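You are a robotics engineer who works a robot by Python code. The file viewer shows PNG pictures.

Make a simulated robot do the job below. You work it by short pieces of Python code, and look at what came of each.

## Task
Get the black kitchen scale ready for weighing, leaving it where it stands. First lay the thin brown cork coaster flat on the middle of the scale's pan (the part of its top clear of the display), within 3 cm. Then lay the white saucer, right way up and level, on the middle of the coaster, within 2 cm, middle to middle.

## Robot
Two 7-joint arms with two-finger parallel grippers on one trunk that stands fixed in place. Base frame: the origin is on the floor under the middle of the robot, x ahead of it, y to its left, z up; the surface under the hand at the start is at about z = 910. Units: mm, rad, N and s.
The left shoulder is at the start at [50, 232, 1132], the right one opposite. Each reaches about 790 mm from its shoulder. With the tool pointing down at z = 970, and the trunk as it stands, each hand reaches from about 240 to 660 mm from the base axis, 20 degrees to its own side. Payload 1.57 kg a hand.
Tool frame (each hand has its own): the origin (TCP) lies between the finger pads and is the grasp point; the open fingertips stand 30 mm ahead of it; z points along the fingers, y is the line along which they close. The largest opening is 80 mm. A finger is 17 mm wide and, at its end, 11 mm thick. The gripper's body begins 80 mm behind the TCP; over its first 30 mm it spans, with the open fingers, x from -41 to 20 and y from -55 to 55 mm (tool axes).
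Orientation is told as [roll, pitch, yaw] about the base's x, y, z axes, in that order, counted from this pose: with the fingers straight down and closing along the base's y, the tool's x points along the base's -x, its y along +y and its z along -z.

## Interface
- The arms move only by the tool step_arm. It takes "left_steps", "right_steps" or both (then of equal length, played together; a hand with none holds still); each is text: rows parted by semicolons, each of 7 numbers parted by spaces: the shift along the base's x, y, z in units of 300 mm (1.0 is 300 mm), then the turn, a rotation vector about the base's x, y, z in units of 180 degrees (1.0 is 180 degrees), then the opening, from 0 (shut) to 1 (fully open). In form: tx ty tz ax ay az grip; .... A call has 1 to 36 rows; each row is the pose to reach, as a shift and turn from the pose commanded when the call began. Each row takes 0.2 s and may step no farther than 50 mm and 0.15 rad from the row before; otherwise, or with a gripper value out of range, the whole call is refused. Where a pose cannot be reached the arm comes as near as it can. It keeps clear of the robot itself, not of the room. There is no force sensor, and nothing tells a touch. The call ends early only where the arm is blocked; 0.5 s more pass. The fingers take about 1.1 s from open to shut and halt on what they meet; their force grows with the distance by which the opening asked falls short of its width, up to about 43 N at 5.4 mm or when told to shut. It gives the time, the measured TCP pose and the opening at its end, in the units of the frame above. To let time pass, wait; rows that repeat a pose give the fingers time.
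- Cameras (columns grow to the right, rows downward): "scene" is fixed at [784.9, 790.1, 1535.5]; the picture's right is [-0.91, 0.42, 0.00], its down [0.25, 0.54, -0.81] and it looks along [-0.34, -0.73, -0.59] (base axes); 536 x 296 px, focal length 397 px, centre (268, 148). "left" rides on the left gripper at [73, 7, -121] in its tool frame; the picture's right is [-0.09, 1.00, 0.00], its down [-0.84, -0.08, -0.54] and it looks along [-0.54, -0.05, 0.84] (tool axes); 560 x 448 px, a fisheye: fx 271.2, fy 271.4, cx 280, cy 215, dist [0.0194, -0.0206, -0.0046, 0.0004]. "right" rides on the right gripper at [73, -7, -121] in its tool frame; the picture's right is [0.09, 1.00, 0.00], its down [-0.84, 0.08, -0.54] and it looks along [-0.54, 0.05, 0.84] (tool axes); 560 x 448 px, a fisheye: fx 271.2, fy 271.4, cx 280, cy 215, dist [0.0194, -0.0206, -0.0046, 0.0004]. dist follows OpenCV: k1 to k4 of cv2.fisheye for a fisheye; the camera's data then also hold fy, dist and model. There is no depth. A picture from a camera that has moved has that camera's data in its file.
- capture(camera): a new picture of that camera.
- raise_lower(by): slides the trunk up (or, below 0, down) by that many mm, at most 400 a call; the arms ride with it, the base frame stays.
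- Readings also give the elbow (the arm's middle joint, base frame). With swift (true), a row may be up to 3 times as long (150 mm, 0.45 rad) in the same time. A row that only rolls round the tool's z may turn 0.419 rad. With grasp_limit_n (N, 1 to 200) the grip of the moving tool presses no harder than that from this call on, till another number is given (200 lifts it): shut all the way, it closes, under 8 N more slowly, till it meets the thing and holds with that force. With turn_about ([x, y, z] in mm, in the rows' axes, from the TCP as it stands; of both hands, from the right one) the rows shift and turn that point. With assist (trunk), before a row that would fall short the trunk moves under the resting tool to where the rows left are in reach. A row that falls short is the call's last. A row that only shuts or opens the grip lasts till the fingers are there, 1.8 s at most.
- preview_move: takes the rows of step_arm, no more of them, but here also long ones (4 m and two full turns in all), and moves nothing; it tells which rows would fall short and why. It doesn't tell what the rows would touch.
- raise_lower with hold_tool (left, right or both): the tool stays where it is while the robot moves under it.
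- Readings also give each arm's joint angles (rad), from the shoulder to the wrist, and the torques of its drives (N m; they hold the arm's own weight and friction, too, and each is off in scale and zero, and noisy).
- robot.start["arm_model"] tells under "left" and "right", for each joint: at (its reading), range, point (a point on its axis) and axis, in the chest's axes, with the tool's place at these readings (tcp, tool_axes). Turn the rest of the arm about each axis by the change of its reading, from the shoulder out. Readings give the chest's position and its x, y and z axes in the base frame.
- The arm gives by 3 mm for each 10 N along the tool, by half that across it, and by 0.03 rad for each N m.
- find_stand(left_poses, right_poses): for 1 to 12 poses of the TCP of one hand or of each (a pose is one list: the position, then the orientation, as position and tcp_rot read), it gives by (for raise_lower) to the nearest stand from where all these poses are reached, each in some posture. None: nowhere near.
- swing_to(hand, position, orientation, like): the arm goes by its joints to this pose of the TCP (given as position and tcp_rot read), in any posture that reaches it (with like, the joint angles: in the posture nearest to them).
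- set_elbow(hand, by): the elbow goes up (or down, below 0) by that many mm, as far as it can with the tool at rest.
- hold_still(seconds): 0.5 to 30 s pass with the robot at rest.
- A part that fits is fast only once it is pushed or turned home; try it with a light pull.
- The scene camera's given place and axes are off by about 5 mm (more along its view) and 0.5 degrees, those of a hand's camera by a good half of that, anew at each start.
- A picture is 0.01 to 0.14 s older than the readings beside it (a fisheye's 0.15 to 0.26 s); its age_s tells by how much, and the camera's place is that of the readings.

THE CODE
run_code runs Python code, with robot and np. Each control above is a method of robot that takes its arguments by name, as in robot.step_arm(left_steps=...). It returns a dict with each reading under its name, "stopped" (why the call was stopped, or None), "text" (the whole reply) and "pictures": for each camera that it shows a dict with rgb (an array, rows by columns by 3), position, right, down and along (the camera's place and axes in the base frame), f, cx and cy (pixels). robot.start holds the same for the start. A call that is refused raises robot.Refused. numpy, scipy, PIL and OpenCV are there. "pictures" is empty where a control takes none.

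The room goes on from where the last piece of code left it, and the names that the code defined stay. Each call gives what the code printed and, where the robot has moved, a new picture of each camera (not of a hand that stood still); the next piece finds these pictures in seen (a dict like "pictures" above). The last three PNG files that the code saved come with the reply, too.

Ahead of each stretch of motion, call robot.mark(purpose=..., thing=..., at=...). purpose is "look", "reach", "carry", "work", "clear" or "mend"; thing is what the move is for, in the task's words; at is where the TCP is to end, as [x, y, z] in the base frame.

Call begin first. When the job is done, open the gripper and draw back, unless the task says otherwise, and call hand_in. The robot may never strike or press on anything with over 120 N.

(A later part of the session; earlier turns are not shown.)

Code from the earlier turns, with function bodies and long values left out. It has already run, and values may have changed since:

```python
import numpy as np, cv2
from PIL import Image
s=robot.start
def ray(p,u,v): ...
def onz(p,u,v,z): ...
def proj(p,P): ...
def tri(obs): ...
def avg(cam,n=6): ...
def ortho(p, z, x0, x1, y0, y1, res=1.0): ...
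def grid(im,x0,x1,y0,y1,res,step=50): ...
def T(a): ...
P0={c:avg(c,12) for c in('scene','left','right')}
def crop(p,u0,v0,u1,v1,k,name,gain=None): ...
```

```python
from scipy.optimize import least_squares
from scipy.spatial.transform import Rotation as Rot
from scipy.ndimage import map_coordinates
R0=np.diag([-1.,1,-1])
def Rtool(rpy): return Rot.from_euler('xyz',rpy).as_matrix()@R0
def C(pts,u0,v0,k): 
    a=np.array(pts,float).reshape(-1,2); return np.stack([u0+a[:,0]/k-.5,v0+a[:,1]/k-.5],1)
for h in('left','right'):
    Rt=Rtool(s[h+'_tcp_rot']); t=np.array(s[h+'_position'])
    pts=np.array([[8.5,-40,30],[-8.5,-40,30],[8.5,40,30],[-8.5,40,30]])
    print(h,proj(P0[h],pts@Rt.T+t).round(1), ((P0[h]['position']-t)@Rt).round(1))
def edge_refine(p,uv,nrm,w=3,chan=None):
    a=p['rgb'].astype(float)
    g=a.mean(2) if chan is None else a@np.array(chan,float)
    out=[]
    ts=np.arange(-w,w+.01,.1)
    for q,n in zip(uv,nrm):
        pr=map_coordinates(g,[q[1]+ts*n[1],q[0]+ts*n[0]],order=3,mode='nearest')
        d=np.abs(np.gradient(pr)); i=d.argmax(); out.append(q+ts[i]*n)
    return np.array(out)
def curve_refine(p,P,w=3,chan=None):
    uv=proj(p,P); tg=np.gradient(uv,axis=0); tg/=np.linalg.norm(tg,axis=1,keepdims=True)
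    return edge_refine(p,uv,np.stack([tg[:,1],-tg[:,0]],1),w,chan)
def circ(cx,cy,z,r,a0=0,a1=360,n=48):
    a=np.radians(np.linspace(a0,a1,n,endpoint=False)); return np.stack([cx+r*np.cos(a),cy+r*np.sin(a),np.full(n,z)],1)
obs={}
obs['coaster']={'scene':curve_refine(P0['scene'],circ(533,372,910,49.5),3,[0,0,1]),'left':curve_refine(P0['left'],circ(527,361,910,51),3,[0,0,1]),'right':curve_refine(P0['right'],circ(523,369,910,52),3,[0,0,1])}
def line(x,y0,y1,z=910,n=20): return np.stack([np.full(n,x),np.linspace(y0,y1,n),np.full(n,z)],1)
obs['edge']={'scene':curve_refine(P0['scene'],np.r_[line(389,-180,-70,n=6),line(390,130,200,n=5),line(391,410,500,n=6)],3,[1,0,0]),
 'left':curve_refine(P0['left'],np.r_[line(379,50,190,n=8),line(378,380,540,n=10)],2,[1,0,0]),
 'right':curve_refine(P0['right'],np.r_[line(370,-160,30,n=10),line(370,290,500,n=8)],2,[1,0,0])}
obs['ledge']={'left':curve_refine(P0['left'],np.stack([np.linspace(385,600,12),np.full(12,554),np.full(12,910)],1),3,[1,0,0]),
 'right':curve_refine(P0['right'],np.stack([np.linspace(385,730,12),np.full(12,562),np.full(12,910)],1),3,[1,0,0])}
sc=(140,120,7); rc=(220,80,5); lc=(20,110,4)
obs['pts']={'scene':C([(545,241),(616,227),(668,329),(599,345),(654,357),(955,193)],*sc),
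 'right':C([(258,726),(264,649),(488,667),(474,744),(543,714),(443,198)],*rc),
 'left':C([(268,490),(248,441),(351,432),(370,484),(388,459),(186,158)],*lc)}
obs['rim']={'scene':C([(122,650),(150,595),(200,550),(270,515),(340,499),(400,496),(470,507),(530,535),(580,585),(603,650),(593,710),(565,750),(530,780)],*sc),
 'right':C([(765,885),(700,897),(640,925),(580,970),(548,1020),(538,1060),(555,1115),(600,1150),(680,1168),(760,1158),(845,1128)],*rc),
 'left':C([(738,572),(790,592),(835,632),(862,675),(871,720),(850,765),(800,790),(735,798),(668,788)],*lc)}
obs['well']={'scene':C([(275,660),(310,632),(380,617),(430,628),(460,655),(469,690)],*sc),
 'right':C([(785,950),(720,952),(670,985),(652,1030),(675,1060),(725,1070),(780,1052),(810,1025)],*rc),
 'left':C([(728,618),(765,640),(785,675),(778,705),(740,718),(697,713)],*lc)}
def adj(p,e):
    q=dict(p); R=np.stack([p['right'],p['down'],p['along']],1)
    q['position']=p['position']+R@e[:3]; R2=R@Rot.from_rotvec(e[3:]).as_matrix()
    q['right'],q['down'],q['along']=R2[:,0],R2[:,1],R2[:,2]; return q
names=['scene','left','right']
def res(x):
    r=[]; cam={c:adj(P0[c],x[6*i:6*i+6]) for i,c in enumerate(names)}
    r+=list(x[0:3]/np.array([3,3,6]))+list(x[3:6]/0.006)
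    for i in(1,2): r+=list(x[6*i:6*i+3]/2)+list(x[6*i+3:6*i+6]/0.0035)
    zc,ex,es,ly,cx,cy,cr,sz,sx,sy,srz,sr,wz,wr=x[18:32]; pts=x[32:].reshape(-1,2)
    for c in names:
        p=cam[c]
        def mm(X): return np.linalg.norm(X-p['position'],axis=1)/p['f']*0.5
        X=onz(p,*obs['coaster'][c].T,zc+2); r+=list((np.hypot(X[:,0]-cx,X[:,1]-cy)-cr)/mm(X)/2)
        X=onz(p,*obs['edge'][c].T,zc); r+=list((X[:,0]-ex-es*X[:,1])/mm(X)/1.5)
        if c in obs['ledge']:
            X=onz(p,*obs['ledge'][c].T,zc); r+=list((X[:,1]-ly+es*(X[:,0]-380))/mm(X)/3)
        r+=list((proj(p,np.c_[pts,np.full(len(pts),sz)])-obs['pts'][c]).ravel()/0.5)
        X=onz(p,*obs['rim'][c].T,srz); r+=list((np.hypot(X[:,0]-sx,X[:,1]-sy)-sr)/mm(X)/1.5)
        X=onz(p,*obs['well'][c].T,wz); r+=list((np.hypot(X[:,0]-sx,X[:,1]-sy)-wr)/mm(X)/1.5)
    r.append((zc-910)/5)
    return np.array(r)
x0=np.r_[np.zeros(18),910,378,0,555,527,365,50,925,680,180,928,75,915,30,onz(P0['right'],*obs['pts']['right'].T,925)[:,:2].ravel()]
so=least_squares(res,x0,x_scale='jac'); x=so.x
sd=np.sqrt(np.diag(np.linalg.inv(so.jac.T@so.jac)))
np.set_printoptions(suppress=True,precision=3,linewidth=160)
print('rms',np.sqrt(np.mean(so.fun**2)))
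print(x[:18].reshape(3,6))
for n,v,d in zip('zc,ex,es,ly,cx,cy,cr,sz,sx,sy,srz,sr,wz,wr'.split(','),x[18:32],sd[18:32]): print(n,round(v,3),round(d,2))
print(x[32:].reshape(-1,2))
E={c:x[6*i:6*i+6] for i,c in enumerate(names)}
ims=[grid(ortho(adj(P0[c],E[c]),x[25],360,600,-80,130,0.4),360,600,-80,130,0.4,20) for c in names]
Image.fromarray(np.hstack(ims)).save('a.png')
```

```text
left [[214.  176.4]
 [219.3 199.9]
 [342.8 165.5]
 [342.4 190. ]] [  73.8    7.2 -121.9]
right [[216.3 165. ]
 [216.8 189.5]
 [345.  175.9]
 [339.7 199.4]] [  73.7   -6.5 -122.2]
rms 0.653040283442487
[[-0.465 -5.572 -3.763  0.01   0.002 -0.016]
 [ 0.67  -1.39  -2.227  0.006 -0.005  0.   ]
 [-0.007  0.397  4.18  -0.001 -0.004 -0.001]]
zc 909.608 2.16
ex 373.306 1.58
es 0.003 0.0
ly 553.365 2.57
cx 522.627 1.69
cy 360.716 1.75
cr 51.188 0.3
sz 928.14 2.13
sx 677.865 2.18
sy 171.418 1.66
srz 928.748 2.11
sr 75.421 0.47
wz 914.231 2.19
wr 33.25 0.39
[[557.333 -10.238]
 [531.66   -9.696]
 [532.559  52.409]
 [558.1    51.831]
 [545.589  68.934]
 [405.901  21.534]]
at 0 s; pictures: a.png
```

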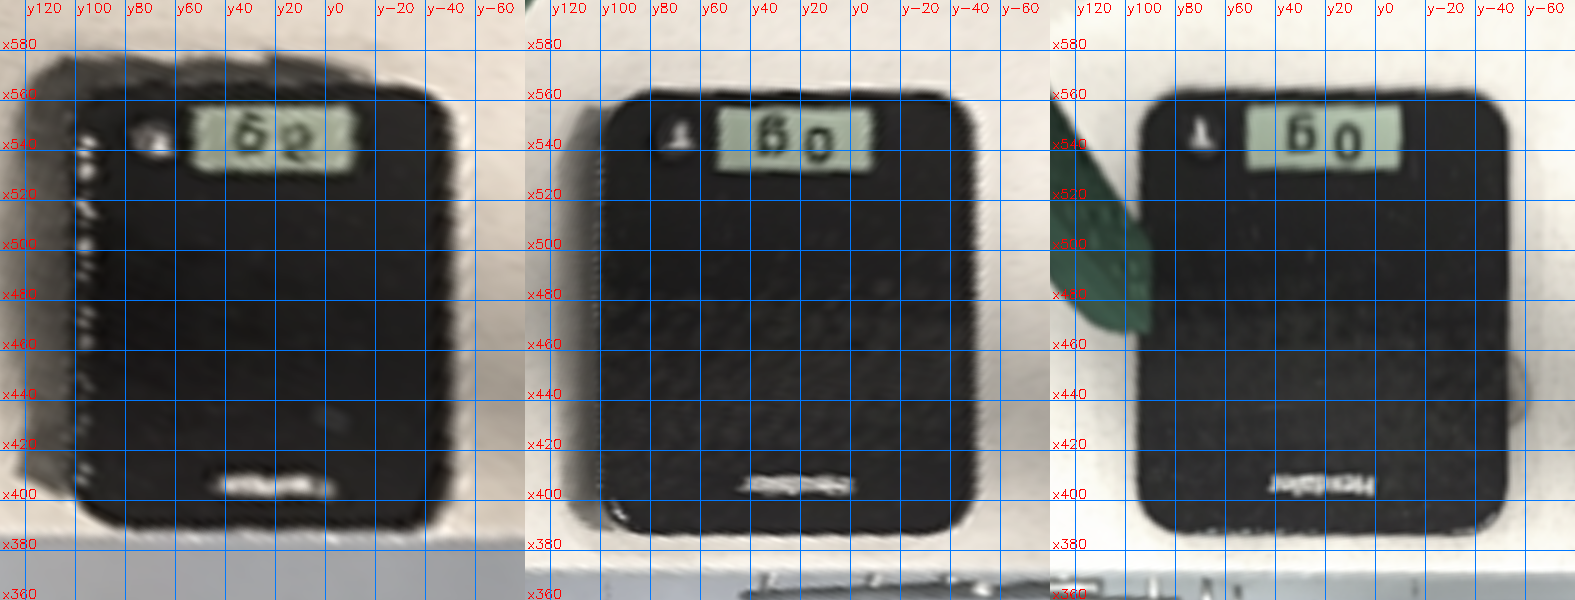

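```python
def Rside(psi,th):
    psi,th=np.radians([psi,th])
    z=np.array([np.cos(psi)*np.cos(th),np.sin(psi)*np.cos(th),-np.sin(th)])
    xx=np.array([np.sin(psi),-np.cos(psi),0]); return np.stack([xx,np.cross(z,xx),z],1)
def Rdown(yaw): return Rtool([0,0,np.radians(yaw)])
cmd={h:[np.array(s[h+'_position'],float),Rdown(0)] for h in('left','right')}
def rows(h,L):
    p0,Rc=cmd[h]; o=[]
    for p,R,g in L:
        o.append(' '.join(f'{v:.5f}' for v in np.r_[(np.array(p)-p0)/300,Rot.from_matrix(R@Rc.T).as_rotvec()/np.pi,g]))
    return '; '.join(o)
for psi,yaw,yc in((-30,0,361),(-20,0,361),(-30,30,284)):
    d=np.array([np.cos(np.radians(psi)),np.sin(np.radians(psi)),0]); u=np.array([np.cos(np.radians(yaw)),np.sin(np.radians(yaw)),0])
    c0=np.array([523,361,940.]); c1=np.array([390,yc,940.]); g=np.array([390,yc,912.])-62*d; lay=np.array([406,51,931.])-62*d
    L=[(c0+62*u+[0,0,40],Rdown(yaw),.6),(c0+62*u,Rdown(yaw),.6),(c1+52*u,Rdown(yaw),.6),(c1+30*u+[0,0,40],Rdown(yaw),.6),
       (g-35*d+[0,0,30],Rside(psi,20),.4),(g-35*d,Rside(psi,0),.4),(g,Rside(psi,0),.4),(g+[0,0,45],Rside(psi,0),0),(lay+[0,0,25],Rside(psi,0),0),(lay,Rside(psi,0),0),(lay-28*d,Rside(psi,0),0.2),
       (lay+[0,0,20]+35*d,Rside(psi,20),0),(np.array([678,171,975])-130*d,Rside(psi,28),.3),(np.array([678,171,935])-85*d,Rside(psi,28),.3),(np.array([458,21,958])-85*d,Rside(psi,28),0)]
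    r=robot.preview_move(left_steps=rows('left',L)); print(psi,yaw,r['text'],'\n')
```

```text
-30 0 left hand would fall short: row 1, 2, 9, 10, 11, 12, 13, 15 (row 1: joint 1, 2 at its end (1 is at the shoulder); short by 17.0 mm and 0.0 rad; the last pose is in reach with the trunk moved by 50.0 mm; with assist the robot looks for a place from which the rows are in reach) 

-20 0 left hand would fall short: row 1, 2, 9, 10, 11, 12, 13, 15 (row 1: joint 1, 2 at its end (1 is at the shoulder); short by 17.0 mm and 0.0 rad; the last pose is in reach with the trunk moved by 50.0 mm; with assist the robot looks for a place from which the rows are in reach) 

-30 30 left hand would fall short: row 1, 2, 9, 10, 11, 12, 13, 15 (row 1: joint 1, 2 at its end (1 is at the shoulder); short by 5.0 mm and 0.017 rad; the last pose is in reach with the trunk moved by 50.0 mm; with assist the robot looks for a place from which the rows are in reach)
at 0 s; pictures: scene
```

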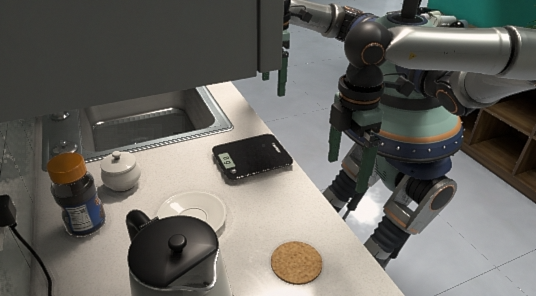

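```python
AM=s['arm_model']
def fk(h,q,chest=np.array([0,0.4,1130.9+1.0])):
    m=AM[h]; R=np.eye(3); t=np.zeros(3); pts=[]; axs=[]
    for i in range(7):
        a=np.array(m['axis'][i]); a/=np.linalg.norm(a); p=np.array(m['point'][i])
        pts.append(R@p+t+chest); axs.append(R@a)
        Ri=Rot.from_rotvec(a*(q[i]-m['at'][i])).as_matrix()
        t=R@(p-Ri@p)+t; R=R@Ri
    return R@np.array(m['tcp'])+t+chest, R@np.array(m['tool_axes']).T, np.array(pts), np.array(axs)
rng=np.array(AM['left']['range'])
def ik(h,p,R,q0,dz=0,it=60,lim=True):
    q=np.array(q0,float); ch=np.array([0,0.4,1131.9+dz])
    for _ in range(it):
        P,Rc,pts,axs=fk(h,q,ch)
        e=np.r_[(p-P)/300,Rot.from_matrix(R@Rc.T).as_rotvec()]
        if np.linalg.norm(e)<1e-4: break
        J=np.vstack([np.cross(axs,P-pts).T/300,axs.T])
        dq=J.T@np.linalg.solve(J@J.T+1e-3*np.eye(6),e); dq*=min(1,0.4/np.abs(dq).max())
        q=q+dq
        if lim: q=np.clip(q,rng[:,0],rng[:,1])
    return q,np.linalg.norm(e),pts
def sols(h,p,R,dz=0,n=60):
    out=[]; rs=np.random.RandomState(0)
    for _ in range(n):
        q,e,pts=ik(h,p,R,rs.uniform(rng[:,0],rng[:,1]),dz)
        if e<2e-3: out.append((min(np.minimum(q-rng[:,0],rng[:,1]-q)),q,pts[3]))
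    out.sort(key=lambda a:-a[0]); return out
psi=-30; d=np.array([np.cos(np.radians(psi)),np.sin(np.radians(psi)),0])
keys={'push0':(np.array([585,361,940.]),Rdown(0)),'push1':(np.array([442,361,940.]),Rdown(0)),'grasp':(np.array([390,361,912.])-62*d,Rside(psi,0)),'lay':(np.array([406,51,931.])-62*d,Rside(psi,0)),
'saucer':(np.array([678,171,935.])-85*d,Rside(psi,28)),'put':(np.array([458,21,958.])-85*d,Rside(psi,28))}
for k,(p,R) in keys.items():
    print(k,p)
    for m,q,el in sols('left',p,R,n=40)[:12]: print('   ',round(m,2),q.round(2),el.round(0))
```

```text
push0 [585. 361. 940.]
    0.39 [ 1.59  0.62 -1.54  0.79  1.56 -1.61  0.17] [ 301.  388. 1138.]
    0.32 [ 1.85 -0.06  2.25  0.79  0.89  1.35  2.6 ] [ 337.  229. 1201.]
    0.29 [ 1.77 -0.12  2.01  0.79  1.13  1.43  2.54] [ 340.  217. 1182.]
    0.26 [ 1.5  -0.14  1.3   0.79 -1.34 -1.7  -0.63] [ 344.  211. 1117.]
    0.26 [ 1.67 -0.15  1.74  0.79  1.39  1.53  2.51] [ 343.  209. 1158.]
    0.19 [ 1.36  0.55 -0.9   0.79  1.04 -1.82  0.11] [ 306.  374. 1090.]
    0.17 [ 1.35  0.54 -0.85  0.79  0.99 -1.83  0.1 ] [ 307.  371. 1087.]
    0.16 [ 1.36 -0.07  0.91  0.79  2.19  1.85  2.58] [ 341.  228. 1083.]
    0.15 [ 1.32  0.52 -0.77  0.79  0.92 -1.86  0.08] [ 308.  367. 1081.]
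    0.14 [ 1.32  0.52 -0.75  0.79  0.9  -1.86  0.07] [ 308.  366. 1080.]
    0.14 [ 1.34 -0.05  0.84  0.79 -0.88 -1.87 -0.54] [ 340.  232. 1078.]
    0.11 [ 1.31 -0.02  0.74  0.79 -0.77 -1.9  -0.51] [ 339.  239. 1071.]
push1 [442. 361. 940.]
    0.4 [ 1.95  1.12 -2.01  1.7  -1.42  1.46 -2.6 ] [ 188.  489. 1178.]
    0.37 [ 1.55  1.15 -1.48  1.7   1.57 -1.64  0.55] [ 189.  493. 1131.]
    0.34 [-0.78  2.23  0.51  1.7   2.01 -1.17  0.45] [ 195.  459. 1253.]
    0.34 [-0.82  2.19  0.58  1.7   1.96 -1.21  0.47] [ 193.  465. 1243.]
    0.32 [-0.76  2.25  0.48  1.7   2.03 -1.15  0.44] [ 195.  456. 1258.]
    0.25 [ 2.17  1.05 -2.31  1.7  -1.31  1.34 -2.63] [ 190.  480. 1211.]
    0.21 [ 1.2   1.1  -1.03  1.7   1.43 -1.8   0.54] [ 193.  487. 1088.]
    0.13 [ 1.08  1.05 -0.85  1.7  -1.78  1.87 -2.62] [ 196.  481. 1069.]
    0.12 [ 2.2  -0.29  2.36  1.7   0.94  1.02  2.16] [ 290.  163. 1289.]
    0.05 [ 0.97  1.   -0.69  1.7   1.29 -1.95  0.5 ] [ 200.  473. 1049.]
    0.03 [ 0.95  0.98 -0.65  1.7  -1.88  1.98 -2.64] [ 201.  470. 1043.]
    0.0 [ 1.18 -0.4   0.99  1.7   1.91  2.01  2.02] [ 311.  134. 1035.]
grasp [336.306 392.    912.   ]
    0.57 [ 0.16  1.78 -1.33  1.95  1.12  1.16  1.61] [  48.  524. 1176.]
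    0.57 [ 0.03  1.79 -1.23  1.95  1.15  1.19  1.6 ] [  55.  524. 1179.]
    0.57 [ 0.81  1.79 -1.88  1.95  0.99  1.03  1.69] [  13.  524. 1159.]
    0.57 [-0.57  0.34  0.79  1.95  2.13 -1.06  0.14] [-86. 343. 894.]
    0.57 [ 0.44  1.78 -1.56  1.95 -2.07 -1.11 -1.5 ] [  33.  525. 1169.]
    0.57 [-0.36  1.85 -0.93  1.95 -1.91 -1.29 -1.59] [  84.  520. 1188.]
    0.53 [-0.63  0.39  0.75  1.95  2.2  -0.99  0.09] [-95. 357. 907.]
    0.51 [-0.64  1.92 -0.74  1.95 -1.82 -1.41 -1.62] [ 115.  513. 1195.]
    0.5 [-0.28  0.1   0.99  1.95  1.82 -1.41  0.29] [-20. 279. 849.]
    0.45 [-0.7   1.95 -0.71  1.95  1.34  1.43  1.51] [ 123.  511. 1196.]
    0.33 [ 1.28  1.85 -2.24  1.95 -2.29 -0.93 -1.35] [ -17.  520. 1139.]
    0.21 [2.76 1.29 2.23 1.95 1.24 1.3  1.55] [  86.  520. 1189.]
lay [352.306  82.    931.   ]
    0.08 [ 0.96  0.93 -2.01  2.43  2.07  1.21  0.26] [ 200.  458. 1015.]
    0.08 [ 0.64  0.98 -1.68  2.43  2.05  1.04  0.16] [156. 467. 987.]
    0.08 [ 0.53  0.99 -1.56  2.43  2.04  0.98  0.12] [140. 467. 978.]
    0.08 [ 0.28  0.97 -1.29  2.43  2.05  0.85  0.04] [106. 464. 958.]
    0.08 [ 2.89  2.41  2.43  2.43  2.19  0.48 -0.32] [  7. 420. 908.]
    0.08 [ 0.92  0.94 -1.98  2.43 -1.08 -1.19 -2.9 ] [ 195.  460. 1012.]
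    0.08 [-0.56  0.26 -0.33  2.43  0.42 -0.27  1.2 ] [-86. 302. 879.]
    0.08 [-0.64 -0.02 -0.2   2.43 -2.21  0.47 -2.6 ] [-109.  222.  883.]
    0.08 [-0.25  0.74 -0.71  2.43 -0.95 -0.48  2.83] [  8. 421. 909.]
    0.08 [-0.33  0.67 -0.63  2.43 -0.86 -0.41  2.69] [-11. 405. 901.]
    0.0 [-0.68 -0.4  -0.05  2.43 -2.05  0.81 -2.94] [-106.  117.  909.]
    0.0 [-0.55  0.3  -0.35  2.43 -2.86  0.26 -1.78] [-81. 313. 880.]
saucer [604.388 213.5   935.   ]
    0.81 [ 1.18  1.   -1.38  1.7   0.98 -0.41  1.99] [ 213.  471. 1070.]
    0.81 [ 0.78  0.88 -0.81  1.7   1.   -0.64  1.69] [ 199.  450. 1000.]
    0.81 [ 0.61  0.73 -0.51  1.7   0.96 -0.81  1.53] [194. 421. 956.]
    0.73 [ 0.85  0.92 -0.91  1.7  -2.13  0.59 -1.39] [ 202.  457. 1015.]
    0.73 [ 0.99  0.97 -1.11  1.7  -2.13  0.51 -1.3 ] [ 206.  465. 1039.]
    0.72 [ 0.72  0.84 -0.72  1.7  -2.15  0.69 -1.5 ] [198. 444. 988.]
    0.56 [ 0.49  0.44 -0.16  1.7  -2.3   1.06 -1.86] [194. 354. 905.]
    0.52 [ 0.49  0.12  0.14  1.7   0.66 -1.28  1.02] [204. 269. 883.]
    0.45 [ 0.48  0.24  0.03  1.7  -2.41  1.2  -2.02] [199. 302. 887.]
    0.44 [ 0.5   0.04  0.21  1.7   0.61 -1.33  0.95] [208. 249. 883.]
    0.41 [ 0.51  0.01  0.23  1.7   0.59 -1.35  0.92] [210. 241. 884.]
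    0.28 [ 0.52 -0.03  0.27  1.7  -2.58  1.37 -2.25] [212. 230. 885.]
put [384.388  63.5   958.   ]
at 0 s; pictures: none, as the robot has not moved
```

```python
def Rlean(a,yaw=0): return Rot.from_euler('z',yaw,degrees=True).as_matrix()@Rot.from_euler('y',-a,degrees=True).as_matrix()@R0
def dirv(psi): return np.array([np.cos(np.radians(psi)),np.sin(np.radians(psi)),0])
def tcp(tip,R): return np.array(tip,float)-30*R[:,2]
def route(a,psi,dz,ps2=-45,ps1=-30):
    d=dirv(psi); Ra=Rlean(a); g=np.array([390,361,912.])-62*d; lay=np.array([406,21.5-52*np.tan(np.radians(psi)),931.])-62*d
    L=[(tcp([585,361,950],Ra),Ra,.6),(tcp([585,361,913],Ra),Ra,.6),(tcp([442,361,913],Ra),Ra,.6),(tcp([440,361,945],Ra),Ra,.6),
       (g-35*d+[0,0,30],Rside(psi,20),.4),(g-35*d,Rside(psi,0),.4),(g,Rside(psi,0),.4)]
    M=[(g+[0,0,dz],Rside(psi,0),0),(lay+[0,0,25],Rside(psi,0),0),(lay,Rside(psi,0),0),(lay-28*d,Rside(psi,0),0.2),(lay-28*d+[0,0,20],Rside(psi,15),0),
       (lay+[0,0,20]+35*d,Rside(psi,15),0),(np.array([678,171,975])-130*dirv(ps1),Rside(ps1,28),.3),(np.array([678,171,935])-85*dirv(ps1),Rside(ps1,28),.3),(np.array([678,171,975])-85*dirv(ps1),Rside(ps1,28),.3),
       (np.array([458,21,958])-85*dirv(ps2),Rside(ps2,28),0),(np.array([458,21,958])-125*dirv(ps2),Rside(ps2,28),0)]
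    return L+[(p-[0,0,dz],R,g) for p,R,g in M]
for a,psi,dz in((15,-30,60),(20,-30,60),(20,-30,100),(20,-20,60),(20,-20,100),(25,-35,60)):
    r=robot.preview_move(left_steps=rows('left',route(a,psi,dz))); print(a,psi,dz,r['text'],'\n')
print({k:v for k,v in r.items() if k!='pictures'})
```

```text
15 -30 60 left hand would fall short: row 9, 10, 11, 12, 13 (row 9: the arm would meet the robot's body; short by 28.0 mm and 0.0 rad; another posture of the arm reaches the last pose; with assist the robot looks for a place from which the rows are in reach) 

20 -30 60 left hand would fall short: row 9, 10, 11, 12, 13 (row 9: the arm would meet the robot's body; short by 31.0 mm and 0.0 rad; another posture of the arm reaches the last pose; with assist the robot looks for a place from which the rows are in reach) 

20 -30 100 left hand would fall short: row 12, 13, 14 (row 12: the arm can't take that pose from this posture; short by 12.0 mm and 0.157 rad; another posture of the arm reaches the last pose; with assist the robot looks for a place from which the rows are in reach) 

20 -20 60 left hand would fall short: row 9, 10, 11, 12, 13, 14 (row 9: the arm would meet the robot's body; short by 89.0 mm and 0.0 rad; another posture of the arm reaches the last pose; with assist the robot looks for a place from which the rows are in reach) 

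20 -20 100 left hand would fall short: row 9, 10, 11, 12, 13, 14 (row 9: the arm would meet the robot's body; short by 76.0 mm and 0.0 rad; another posture of the arm reaches the last pose; with assist the robot looks for a place from which the rows are in reach) 

25 -35 60 every row is in reach 

{'stopped': None, 'text': 'every row is in reach', 'every row is in reach': ''}
at 0 s; pictures: scene
```

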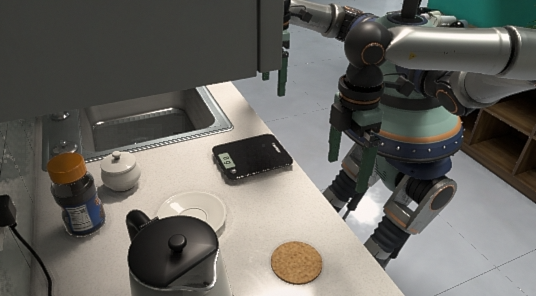

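```python
for a in(12,15,20):
  for psi in(-35,-40):
    for dz in(40,60,80,100):
        r=robot.preview_move(left_steps=rows('left',route(a,psi,dz))); print(a,psi,dz,r['text'][:170])
```

```text
12 -35 40 left hand would fall short: row 12 (row 12: joint 4 at its end (1 is at the shoulder); short by 6.0 mm and 0.07 rad; another posture of the arm reaches the last pose; wit
12 -35 60 every row is in reach
12 -35 80 every row is in reach
12 -35 100 every row is in reach
12 -40 40 every row is in reach
12 -40 60 every row is in reach
12 -40 80 every row is in reach
12 -40 100 every row is in reach
15 -35 40 left hand would fall short: row 12 (row 12: joint 4 at its end (1 is at the shoulder); short by 6.0 mm and 0.07 rad; another posture of the arm reaches the last pose; wit
15 -35 60 every row is in reach
15 -35 80 every row is in reach
15 -35 100 every row is in reach
15 -40 40 every row is in reach
15 -40 60 every row is in reach
15 -40 80 every row is in reach
15 -40 100 every row is in reach
20 -35 40 left hand would fall short: row 12 (row 12: joint 4 at its end (1 is at the shoulder); short by 6.0 mm and 0.07 rad; another posture of the arm reaches the last pose; wit
20 -35 60 every row is in reach
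20 -35 80 every row is in reach
20 -35 100 every row is in reach
20 -40 40 every row is in reach
20 -40 60 every row is in reach
20 -40 80 every row is in reach
20 -40 100 every row is in reach
at 0 s; pictures: scene
```

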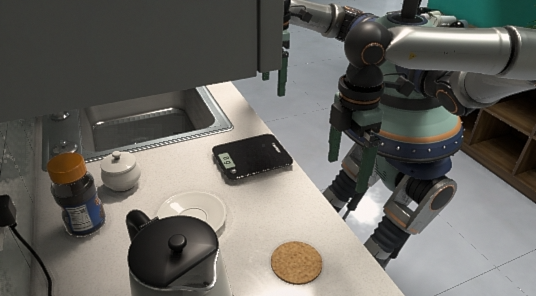

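```python
from scipy.spatial.transform import Slerp
grip={'left':1.0,'right':1.0}; last={}
def plan(h,W,v=40,w=0.12,blend=0.0,n=None):
    """smooth rows through waypoints W=[(p,R,g)], eased at both ends"""
    Ps=[cmd[h][0]]+[np.array(a[0],float) for a in W]; Rs=[cmd[h][1]]+[a[1] for a in W]; G=[grip[h]]+[a[2] for a in W]
    seg=[max(np.linalg.norm(Ps[i+1]-Ps[i])/v,Rot.from_matrix(Rs[i+1]@Rs[i].T).magnitude()/w,1e-3) for i in range(len(W))]
    S=np.r_[0,np.cumsum(seg)]; N=n or max(2,int(np.ceil(S[-1]+1.5)))
    wt=np.ones(N)
    if N>=4: wt[0]=wt[-1]=0.45; 
    if N>=7: wt[1]=wt[-2]=0.85
    ss=np.cumsum(wt)/wt.sum()*S[-1]; ss[-1]=S[-1]
    sl=Slerp(S,Rot.from_matrix(np.array(Rs))); Ps=np.array(Ps); out=[]
    for t in ss:
        b=min(blend,t,S[-1]-t); tt=np.clip(t+np.linspace(-b,b,9),0,S[-1])
        p=np.array([np.interp(tt,S,Ps[:,k]).mean() for k in range(3)])
        out.append((p,sl(tt).mean().as_matrix(),float(np.interp(t,S,G))))
    return out
def report(r,h='left'):
    last.update({k:v for k,v in r.items() if k!='pictures'})
    p=np.array(r[h+'_position']); R=Rtool(r[h+'_tcp_rot'])
    print('t',r['clock'],'stopped',r['stopped'],'| pos',p,'err',(p-cmd[h][0]).round(1),'rot err',Rot.from_matrix(R@cmd[h][1].T).as_rotvec().round(3),'tip',(p+30*R[:,2]).round(1),'gap',r[h+'_finger_gap'])
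    print('  q',r[h+'_joint angles'],'tq',r[h+'_joint torques'],'elbow',r[h+'_elbow'],'chest',r['chest position'])
def go(h,L,check=True,**kw):
    txt=rows(h,L)
    if check:
        pv=robot.preview_move(**{h+'_steps':txt})['text']
        if 'every row' not in pv: print('NOT RUN:',pv); return None
    r=robot.step_arm(**{h+'_steps':txt},**kw)
    cmd[h]=[np.array(L[-1][0],float),L[-1][1]]; grip[h]=L[-1][2]
    report(r,h)
    if r['stopped'] or 'short' in r['text']: print(r['text'])
    return r
Ra=Rlean(15)
tgt=tcp([587,361,934],Ra)
robot.mark(purpose='reach',thing='cork coaster',at=tgt.tolist())
L=plan('left',[(tcp([570,359,985],Ra),Ra,.62),(tgt,Ra,.6)],blend=1.0)
print(len(L)); r=go('left',L); print(r['text'])
P1={c:avg(c,8) for c in('scene','left','right')}
crop(P1['left'],130,60,430,330,4,'a.png');
```

```text
8
t 2.3 stopped None | pos [579.2 360.6 961.6] err [-0.  -0.4 -1.4] rot err [-0.001  0.001 -0.   ] tip [586.9 360.6 932.6] gap 48.3
  q [-1.016, 2.426, 0.679, 1.255, 2.065, -1.014, 0.293] tq [12.09, 3.69, 3.37, -3.39, 0.01, 0.06, 0.11] elbow [256.0, 415.8, 1241.3] chest [-0.0, 0.3, 1130.9]
clock: 2.3
left_position: [579.2, 360.6, 961.6]
left_tcp_rot: [-0.001, -0.261, 0.0]
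left_finger_gap: 48.3
left_joint angles: [-1.016, 2.426, 0.679, 1.255, 2.065, -1.014, 0.293]
left_joint torques: [12.09, 3.69, 3.37, -3.39, 0.01, 0.06, 0.11]
left_elbow: [256.0, 415.8, 1241.3]
right_position: [410.3, -9.2, 1121.5]
right_tcp_rot: [0.0, 0.0, 0.001]
right_finger_gap: 79.9
right_joint angles: [1.854, 0.157, -1.257, 1.4, -1.337, 1.96, -1.806]
right_joint torques: [13.95, 1.63, 4.77, -1.56, -0.02, -0.02, 0.05]
right_elbow: [333.3, -258.5, 1218.1]
left joints allow a turn about the tool's z of: [3.316, -2.793]
trunk travel left (down, up): [-300.0, 143.0]
chest position: [-0.0, 0.3, 1130.9]
chest axes: [[1.0, 0.0, -0.0001], [0.0, 1.0, 0.0001], [0.0001, -0.0001, 1.0]]
at 2 s; pictures: scene, left, a.png
```

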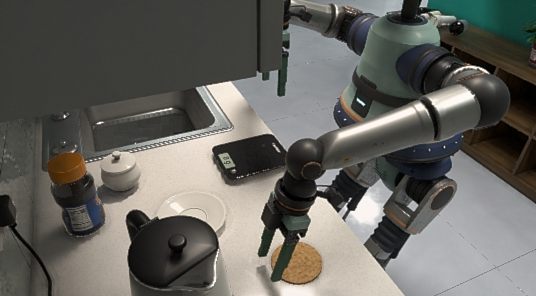

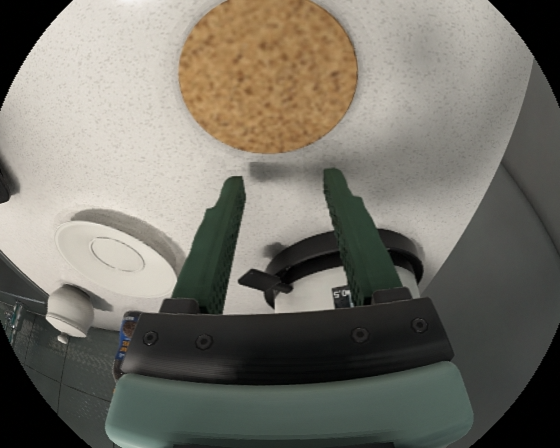

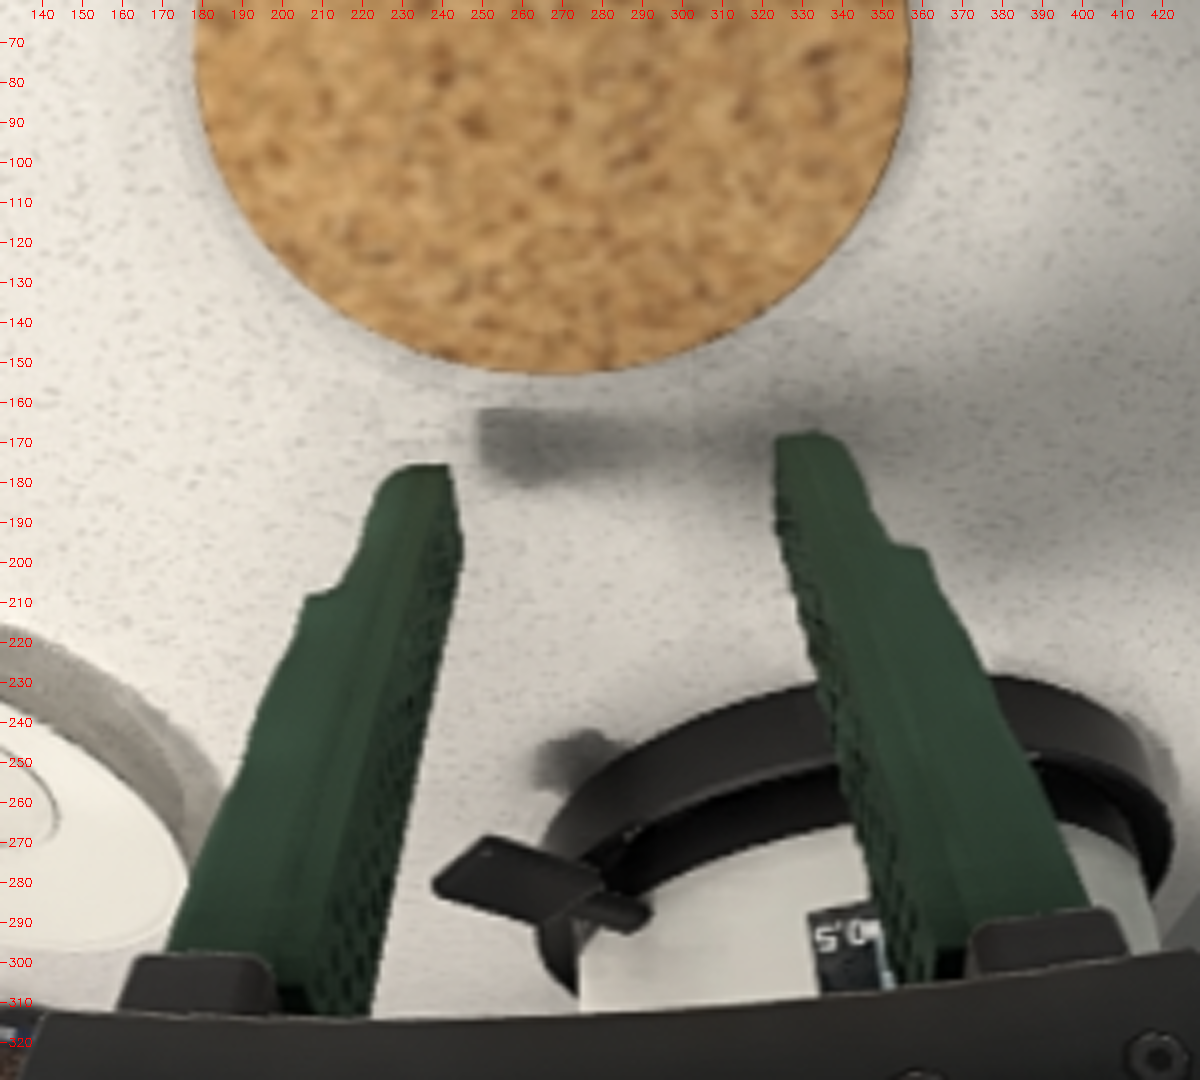

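```python
def matches(pa,pb,z,centers,half=14,res=0.5,sig=6):
    out=[]
    for cx_,cy_ in centers:
        def patch(p,hf):
            g=ortho(p,z,cx_-hf,cx_+hf,cy_-hf,cy_+hf,res).astype(np.float32).mean(2)
            return cv2.GaussianBlur(g,(0,0),1.2)-cv2.GaussianBlur(g,(0,0),sig)
        A=patch(pa,half); B=patch(pb,half+7)
        m=cv2.matchTemplate(B,A,cv2.TM_CCOEFF_NORMED); _,mx,_,(j,i)=cv2.minMaxLoc(m)
        if mx<0.5 or min(i,j)<1 or max(i,j)>m.shape[0]-2: continue
        di=(m[i-1,j]-m[i+1,j])/(2*(m[i-1,j]-2*mx+m[i+1,j])); dj=(m[i,j-1]-m[i,j+1])/(2*(m[i,j-1]-2*mx+m[i,j+1]))
        dx=7-(i+di)*res; dy=7-(j+dj)*res
        out.append((proj(pa,[cx_,cy_,z])[0],proj(pb,[cx_+dx,cy_+dy,z])[0],mx,dx,dy,cx_,cy_))
    return out
la,lb=adj(P0['left'],E['left']),adj(P1['left'],E['left'])
mc=matches(la,lb,913,[(523+a,361+b) for a in(-22,0,22) for b in(-22,0,22)],half=12)
mt=matches(la,lb,910,[(a,b) for a in(480,510,540,565) for b in(250,285,440,475)]+[(600,320),(600,400),(630,330),(625,370),(480,210),(520,210)],half=14)
for m in mc+mt: print(np.round(m[2:],2), tri([(la,*m[0]),(lb,*m[1])])[0].round(1))
Image.fromarray(np.hstack([ortho(la,912,440,800,60,520,0.6),ortho(lb,912,440,800,60,520,0.6)])).save('a.png')
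crop(P1['left'],40,195,200,315,8,'b.png',gain=(100,240))
crop(P1['scene'],240,200,340,296,10,'c.png');
```

```text
[  0.96   0.3   -1.46 501.   339.  ] [500.  338.7 916.6]
[  0.94   0.31  -0.87 501.   361.  ] [500.5 360.6 915.1]
[  0.94   0.17  -0.65 501.   383.  ] [500.6 382.5 914.5]
[  0.95   0.69  -1.34 523.   339.  ] [521.2 339.  918. ]
[  0.94   0.68  -1.01 523.   361.  ] [521.5 360.6 917.2]
[  0.94   0.63  -0.57 523.   383.  ] [522.4 382.5 915.1]
[  0.89   1.05  -1.35 545.   339.  ] [540.8 339.4 921.7]
[  0.91   1.01  -0.98 545.   361.  ] [538.7 360.7 925.7]
[  0.89   0.85  -0.57 545.   383.  ] [537.4 381.3 927.9]
[  0.79   1.13  -1.63 480.   250.  ] [480.3 250.  911.3]
[  0.67   1.03  -1.33 480.   285.  ] [480.3 284.8 911.1]
[  0.65   1.13  -1.21 510.   285.  ] [509.9 285.1 911.8]
[  0.68   1.36  -0.9  540.   285.  ] [539.6 285.4 912.2]
[  0.63   1.54  -0.86 565.   285.  ] [563.8 285.8 913.2]
[  0.69   1.47  -0.19 625.   370.  ] [611.1 369.4 926.1]
[  0.64   1.01  -1.69 480.   210.  ] [480.2 210.2 911.3]
at 2 s; pictures: a.png, b.png, c.png
```

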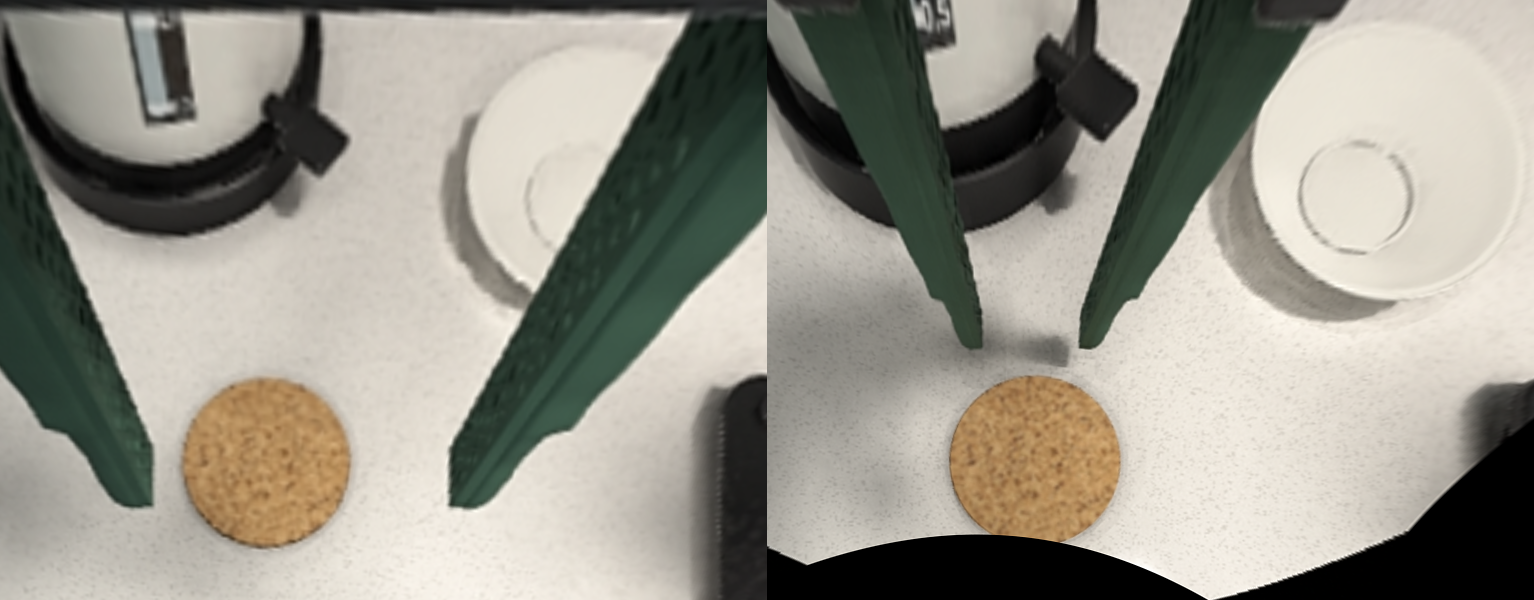

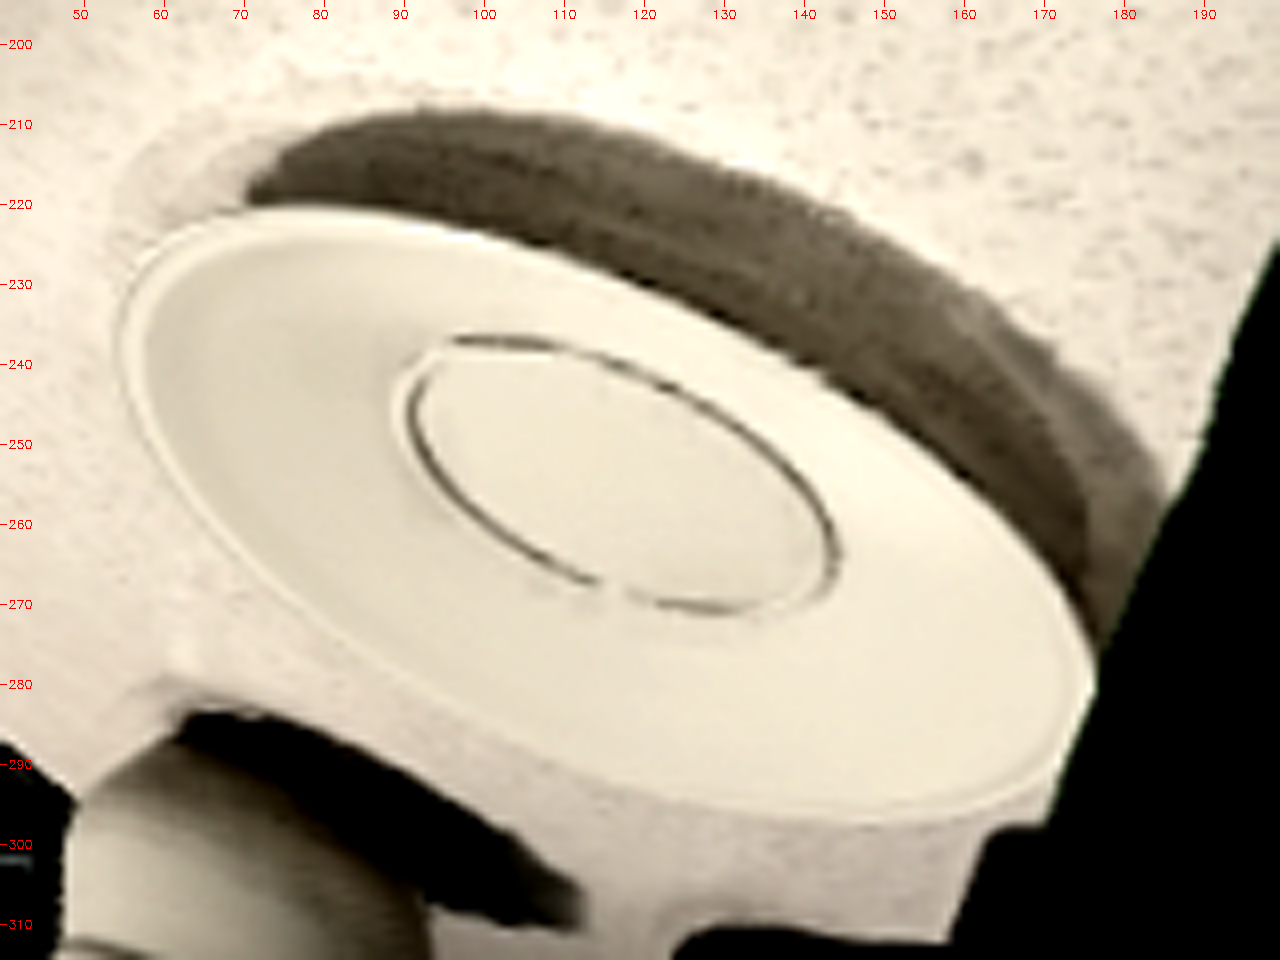

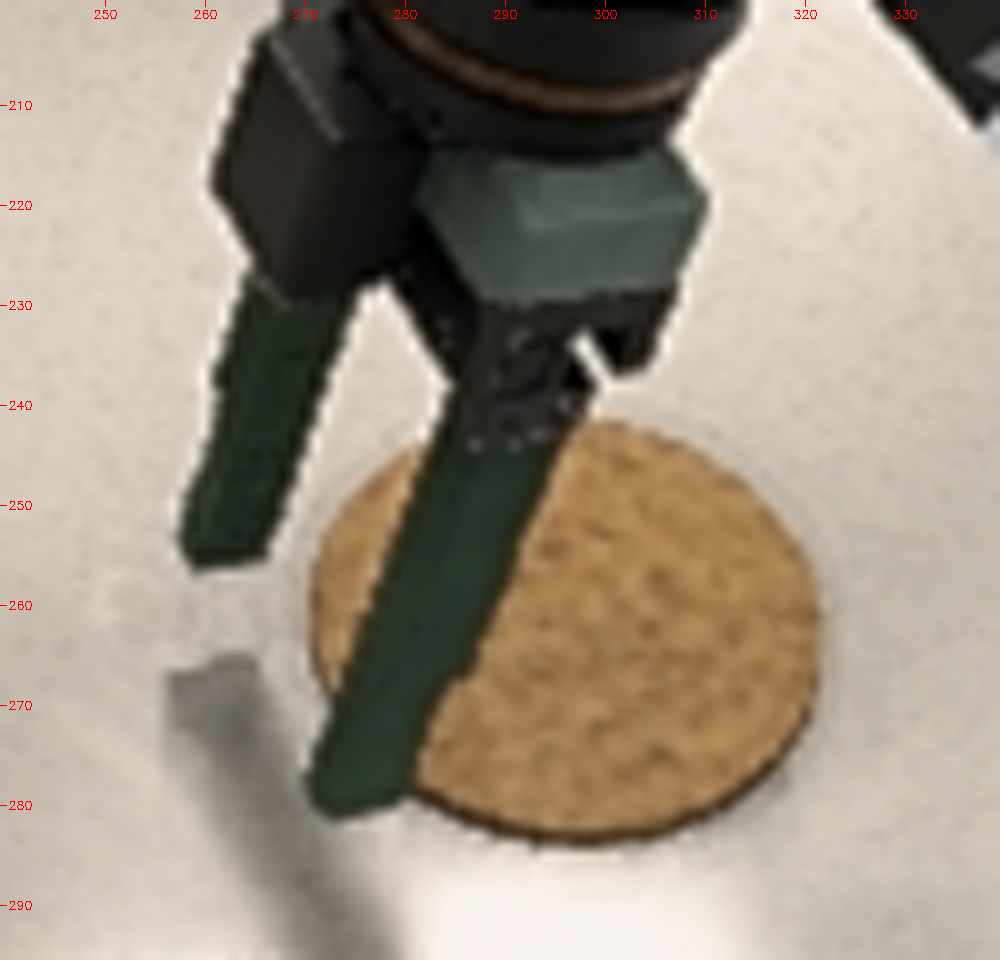

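```python
views={'s0':('scene',P0['scene']),'l0':('left',P0['left']),'r0':('right',P0['right']),'l1':('left',P1['left'])}
tools={'l0':(np.array(s['left_position']),Rtool(s['left_tcp_rot']),80.0),'r0':(np.array(s['right_position']),Rtool(s['right_tcp_rot']),79.9),'l1':(np.array(last['left_position']),Rtool(last['left_tcp_rot']),48.3)}
O={k:{} for k in('coaster','edge','ledge','pts','rim','well','fing')}
for k in('coaster','edge','ledge','pts','rim','well'):
    for c,vn in(('scene','s0'),('left','l0'),('right','r0')):
        if c in obs[k]: O[k][vn]=obs[k][c]
bc=(40,195,8)
O['rim']['l1']=C([(245,208),(330,206),(480,232),(640,288),(800,370),(950,472),(1050,575),(1096,680),(1060,765),(980,810),(860,822),(700,805),(540,758),(380,672),(240,560),(150,450),(118,350),(150,260)],*bc)
O['well']['l1']=C([(460,340),(540,345),(620,367),(720,412),(800,480),(836,550),(810,592),(720,609),(590,580),(500,535),(435,470),(412,410)],*bc)
O['coaster']['l1']=curve_refine(lb,circ(523.5,360,912,51,-140,140,40),4,[0,0,1]) if False else edge_refine(P1['left'],*(lambda uv:(uv,(lambda t:np.stack([t[:,1],-t[:,0]],1)/np.linalg.norm(t,axis=1,keepdims=True))(np.gradient(uv,axis=0))))(proj(lb,circ(523.5,360,912,51,-140,140,40))),4,[0,0,1])
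O['fing']={'l0':np.array([[217.5,178],[348.3,166.5]]),'l1':np.array([[241.3,175.5],[323.2,168.3]]),'r0':np.array([[216.5,159.6],[354.2,172.5]])}
M=[('l0','l1',m[0],m[1],'ctop') for m in mc]+[('l0','l1',m[0],m[1],'zc') for m in mt]
PN='zc,ex,es,ly,cx,cy,cr,sz,sx,sy,srz,sr,wz,wr,ctop,fy,fx'.split(',')
def unpack(x):
    vn=list(views); Em={c:x[6*i:6*i+6] for i,c in enumerate(names)}; k=18
    Ev={v:x[k+6*i:k+6*i+6] for i,v in enumerate(vn)}; k+=6*len(vn)
    return Em,Ev,dict(zip(PN,x[k:k+len(PN)])),x[k+len(PN):].reshape(-1,2)
def res2(x):
    Em,Ev,g,pts=unpack(x); r=[]
    r+=list(Em['scene']/np.array([5,5,8,.009,.009,.009]))
    for c in('left','right'): r+=list(Em[c]/np.array([2.5,2.5,3.5,.005,.005,.005]))
    for v in views: r+=list(Ev[v]/np.array([.4,.4,.4,.001,.001,.001]))
    cam={v:adj(p,Em[c]+Ev[v]) for v,(c,p) in views.items()}
    for v,p in cam.items():
        def mm(X): return np.linalg.norm(X-p['position'],axis=1)/p['f']*0.5
        if v in O['coaster']:
            X=onz(p,*O['coaster'][v].T,g['ctop']-(0 if v=='l1' else 1)); r+=list((np.hypot(X[:,0]-g['cx'],X[:,1]-g['cy'])-g['cr'])/mm(X)/4)
        if v in O['edge']:
            X=onz(p,*O['edge'][v].T,g['zc']); r+=list((X[:,0]-g['ex']-g['es']*X[:,1])/mm(X)/1.5)
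        if v in O['ledge']:
            X=onz(p,*O['ledge'][v].T,g['zc']); r+=list((X[:,1]-g['ly']+g['es']*(X[:,0]-380))/mm(X)/3)
        if v in O['pts']: r+=list((proj(p,np.c_[pts,np.full(len(pts),g['sz'])])-O['pts'][v]).ravel()/0.5)
        if v in O['rim']:
            X=onz(p,*O['rim'][v].T,g['srz']); r+=list((np.hypot(X[:,0]-g['sx'],X[:,1]-g['sy'])-g['sr'])/mm(X)/2.5)
        if v in O['well']:
            X=onz(p,*O['well'][v].T,g['wz']); r+=list((np.hypot(X[:,0]-g['sx'],X[:,1]-g['sy'])-g['wr'])/mm(X)/2.5)
        if v in O['fing']:
            t,R,gp=tools[v]; F=np.array([[g['fx'],-gp/2-g['fy'],30],[g['fx'],gp/2+g['fy'],30]])
            r+=list((proj(adj(views[v][1],Em[views[v][0]]),F@R.T+t)-O['fing'][v]).ravel()/0.6)
    for a,b,ua,ub,zk in M:
        r+=list((proj(cam[a],onz(cam[b],*ub,g[zk]))[0]-ua)/0.3)
    r+=[(g['zc']-910)/5,g['fy']/1.5,(g['fx']-8)/1.5]
    return np.array(r)
def solve(g0,pts0):
    x0=np.r_[np.concatenate([E[c] for c in names]),np.zeros(6*len(views)),[g0[n] for n in PN],pts0.ravel()]
    so=least_squares(res2,x0,x_scale='jac'); sd=np.sqrt(np.diag(np.linalg.inv(so.jac.T@so.jac)))
    Em,Ev,g,pts=unpack(so.x); _,_,gs,_=unpack(sd)
    print('rms',np.sqrt(np.mean(so.fun**2))); print(np.array([Em[c] for c in names]))
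    print(', '.join(f'{n} {g[n]:.2f}+-{gs[n]:.1f}' for n in PN)); print(pts.round(1).tolist())
    return Em,Ev,g,pts
g0=dict(zip(PN,np.r_[x[18:32],913,0,8]))
E,Ev,G,pts=solve(g0,x[32:].reshape(-1,2))
```

```text
rms 0.4964158503043728
[[-0.496 -8.384  0.965  0.01  -0.    -0.016]
 [-1.084 -0.554 -2.506  0.001 -0.009 -0.   ]
 [-2.548  1.125  5.033 -0.003 -0.002 -0.   ]]
zc 911.73+-1.6, ex 375.08+-1.5, es 0.00+-0.0, ly 549.68+-1.1, cx 523.41+-1.5, cy 357.37+-0.5, cr 50.56+-0.2, sz 931.13+-1.6, sx 678.42+-1.6, sy 168.50+-0.7, srz 931.24+-1.5, sr 74.61+-0.3, wz 917.03+-1.6, wr 32.90+-0.4, ctop 915.92+-1.6, fy 1.49+-0.4, fx 8.82+-1.1
[[557.9, -12.1], [532.4, -11.5], [533.3, 50.2], [558.7, 49.6], [546.3, 66.6], [407.3, 19.5]]
at 2 s; pictures: none, as the robot has not moved
```

```python
tgt=tcp([583,358,914.8],Ra)
robot.mark(purpose='reach',thing='cork coaster',at=tgt.tolist())
r=go('left',plan('left',[(tgt,Ra,.6)],n=3))
P2={c:avg(c,8) for c in('scene','left')}
crop(P2['left'],200,120,370,230,7,'a.png'); crop(P2['scene'],240,220,340,296,10,'c.png');
```

```text
t 3.4 stopped None | pos [574.4 358.6 941.5] err [-0.8  0.6 -2.3] rot err [0.001 0.001 0.001] tip [582.1 358.6 912.5] gap 48.3
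  q [-1.037, 2.419, 0.663, 1.293, 2.042, -0.965, 0.326] tq [12.23, 3.31, 3.46, -3.38, 0.06, 0.09, 0.08] elbow [254.5, 419.5, 1235.8] chest [-0.1, 0.4, 1130.9]
at 3 s; pictures: scene, left, a.png, c.png
```

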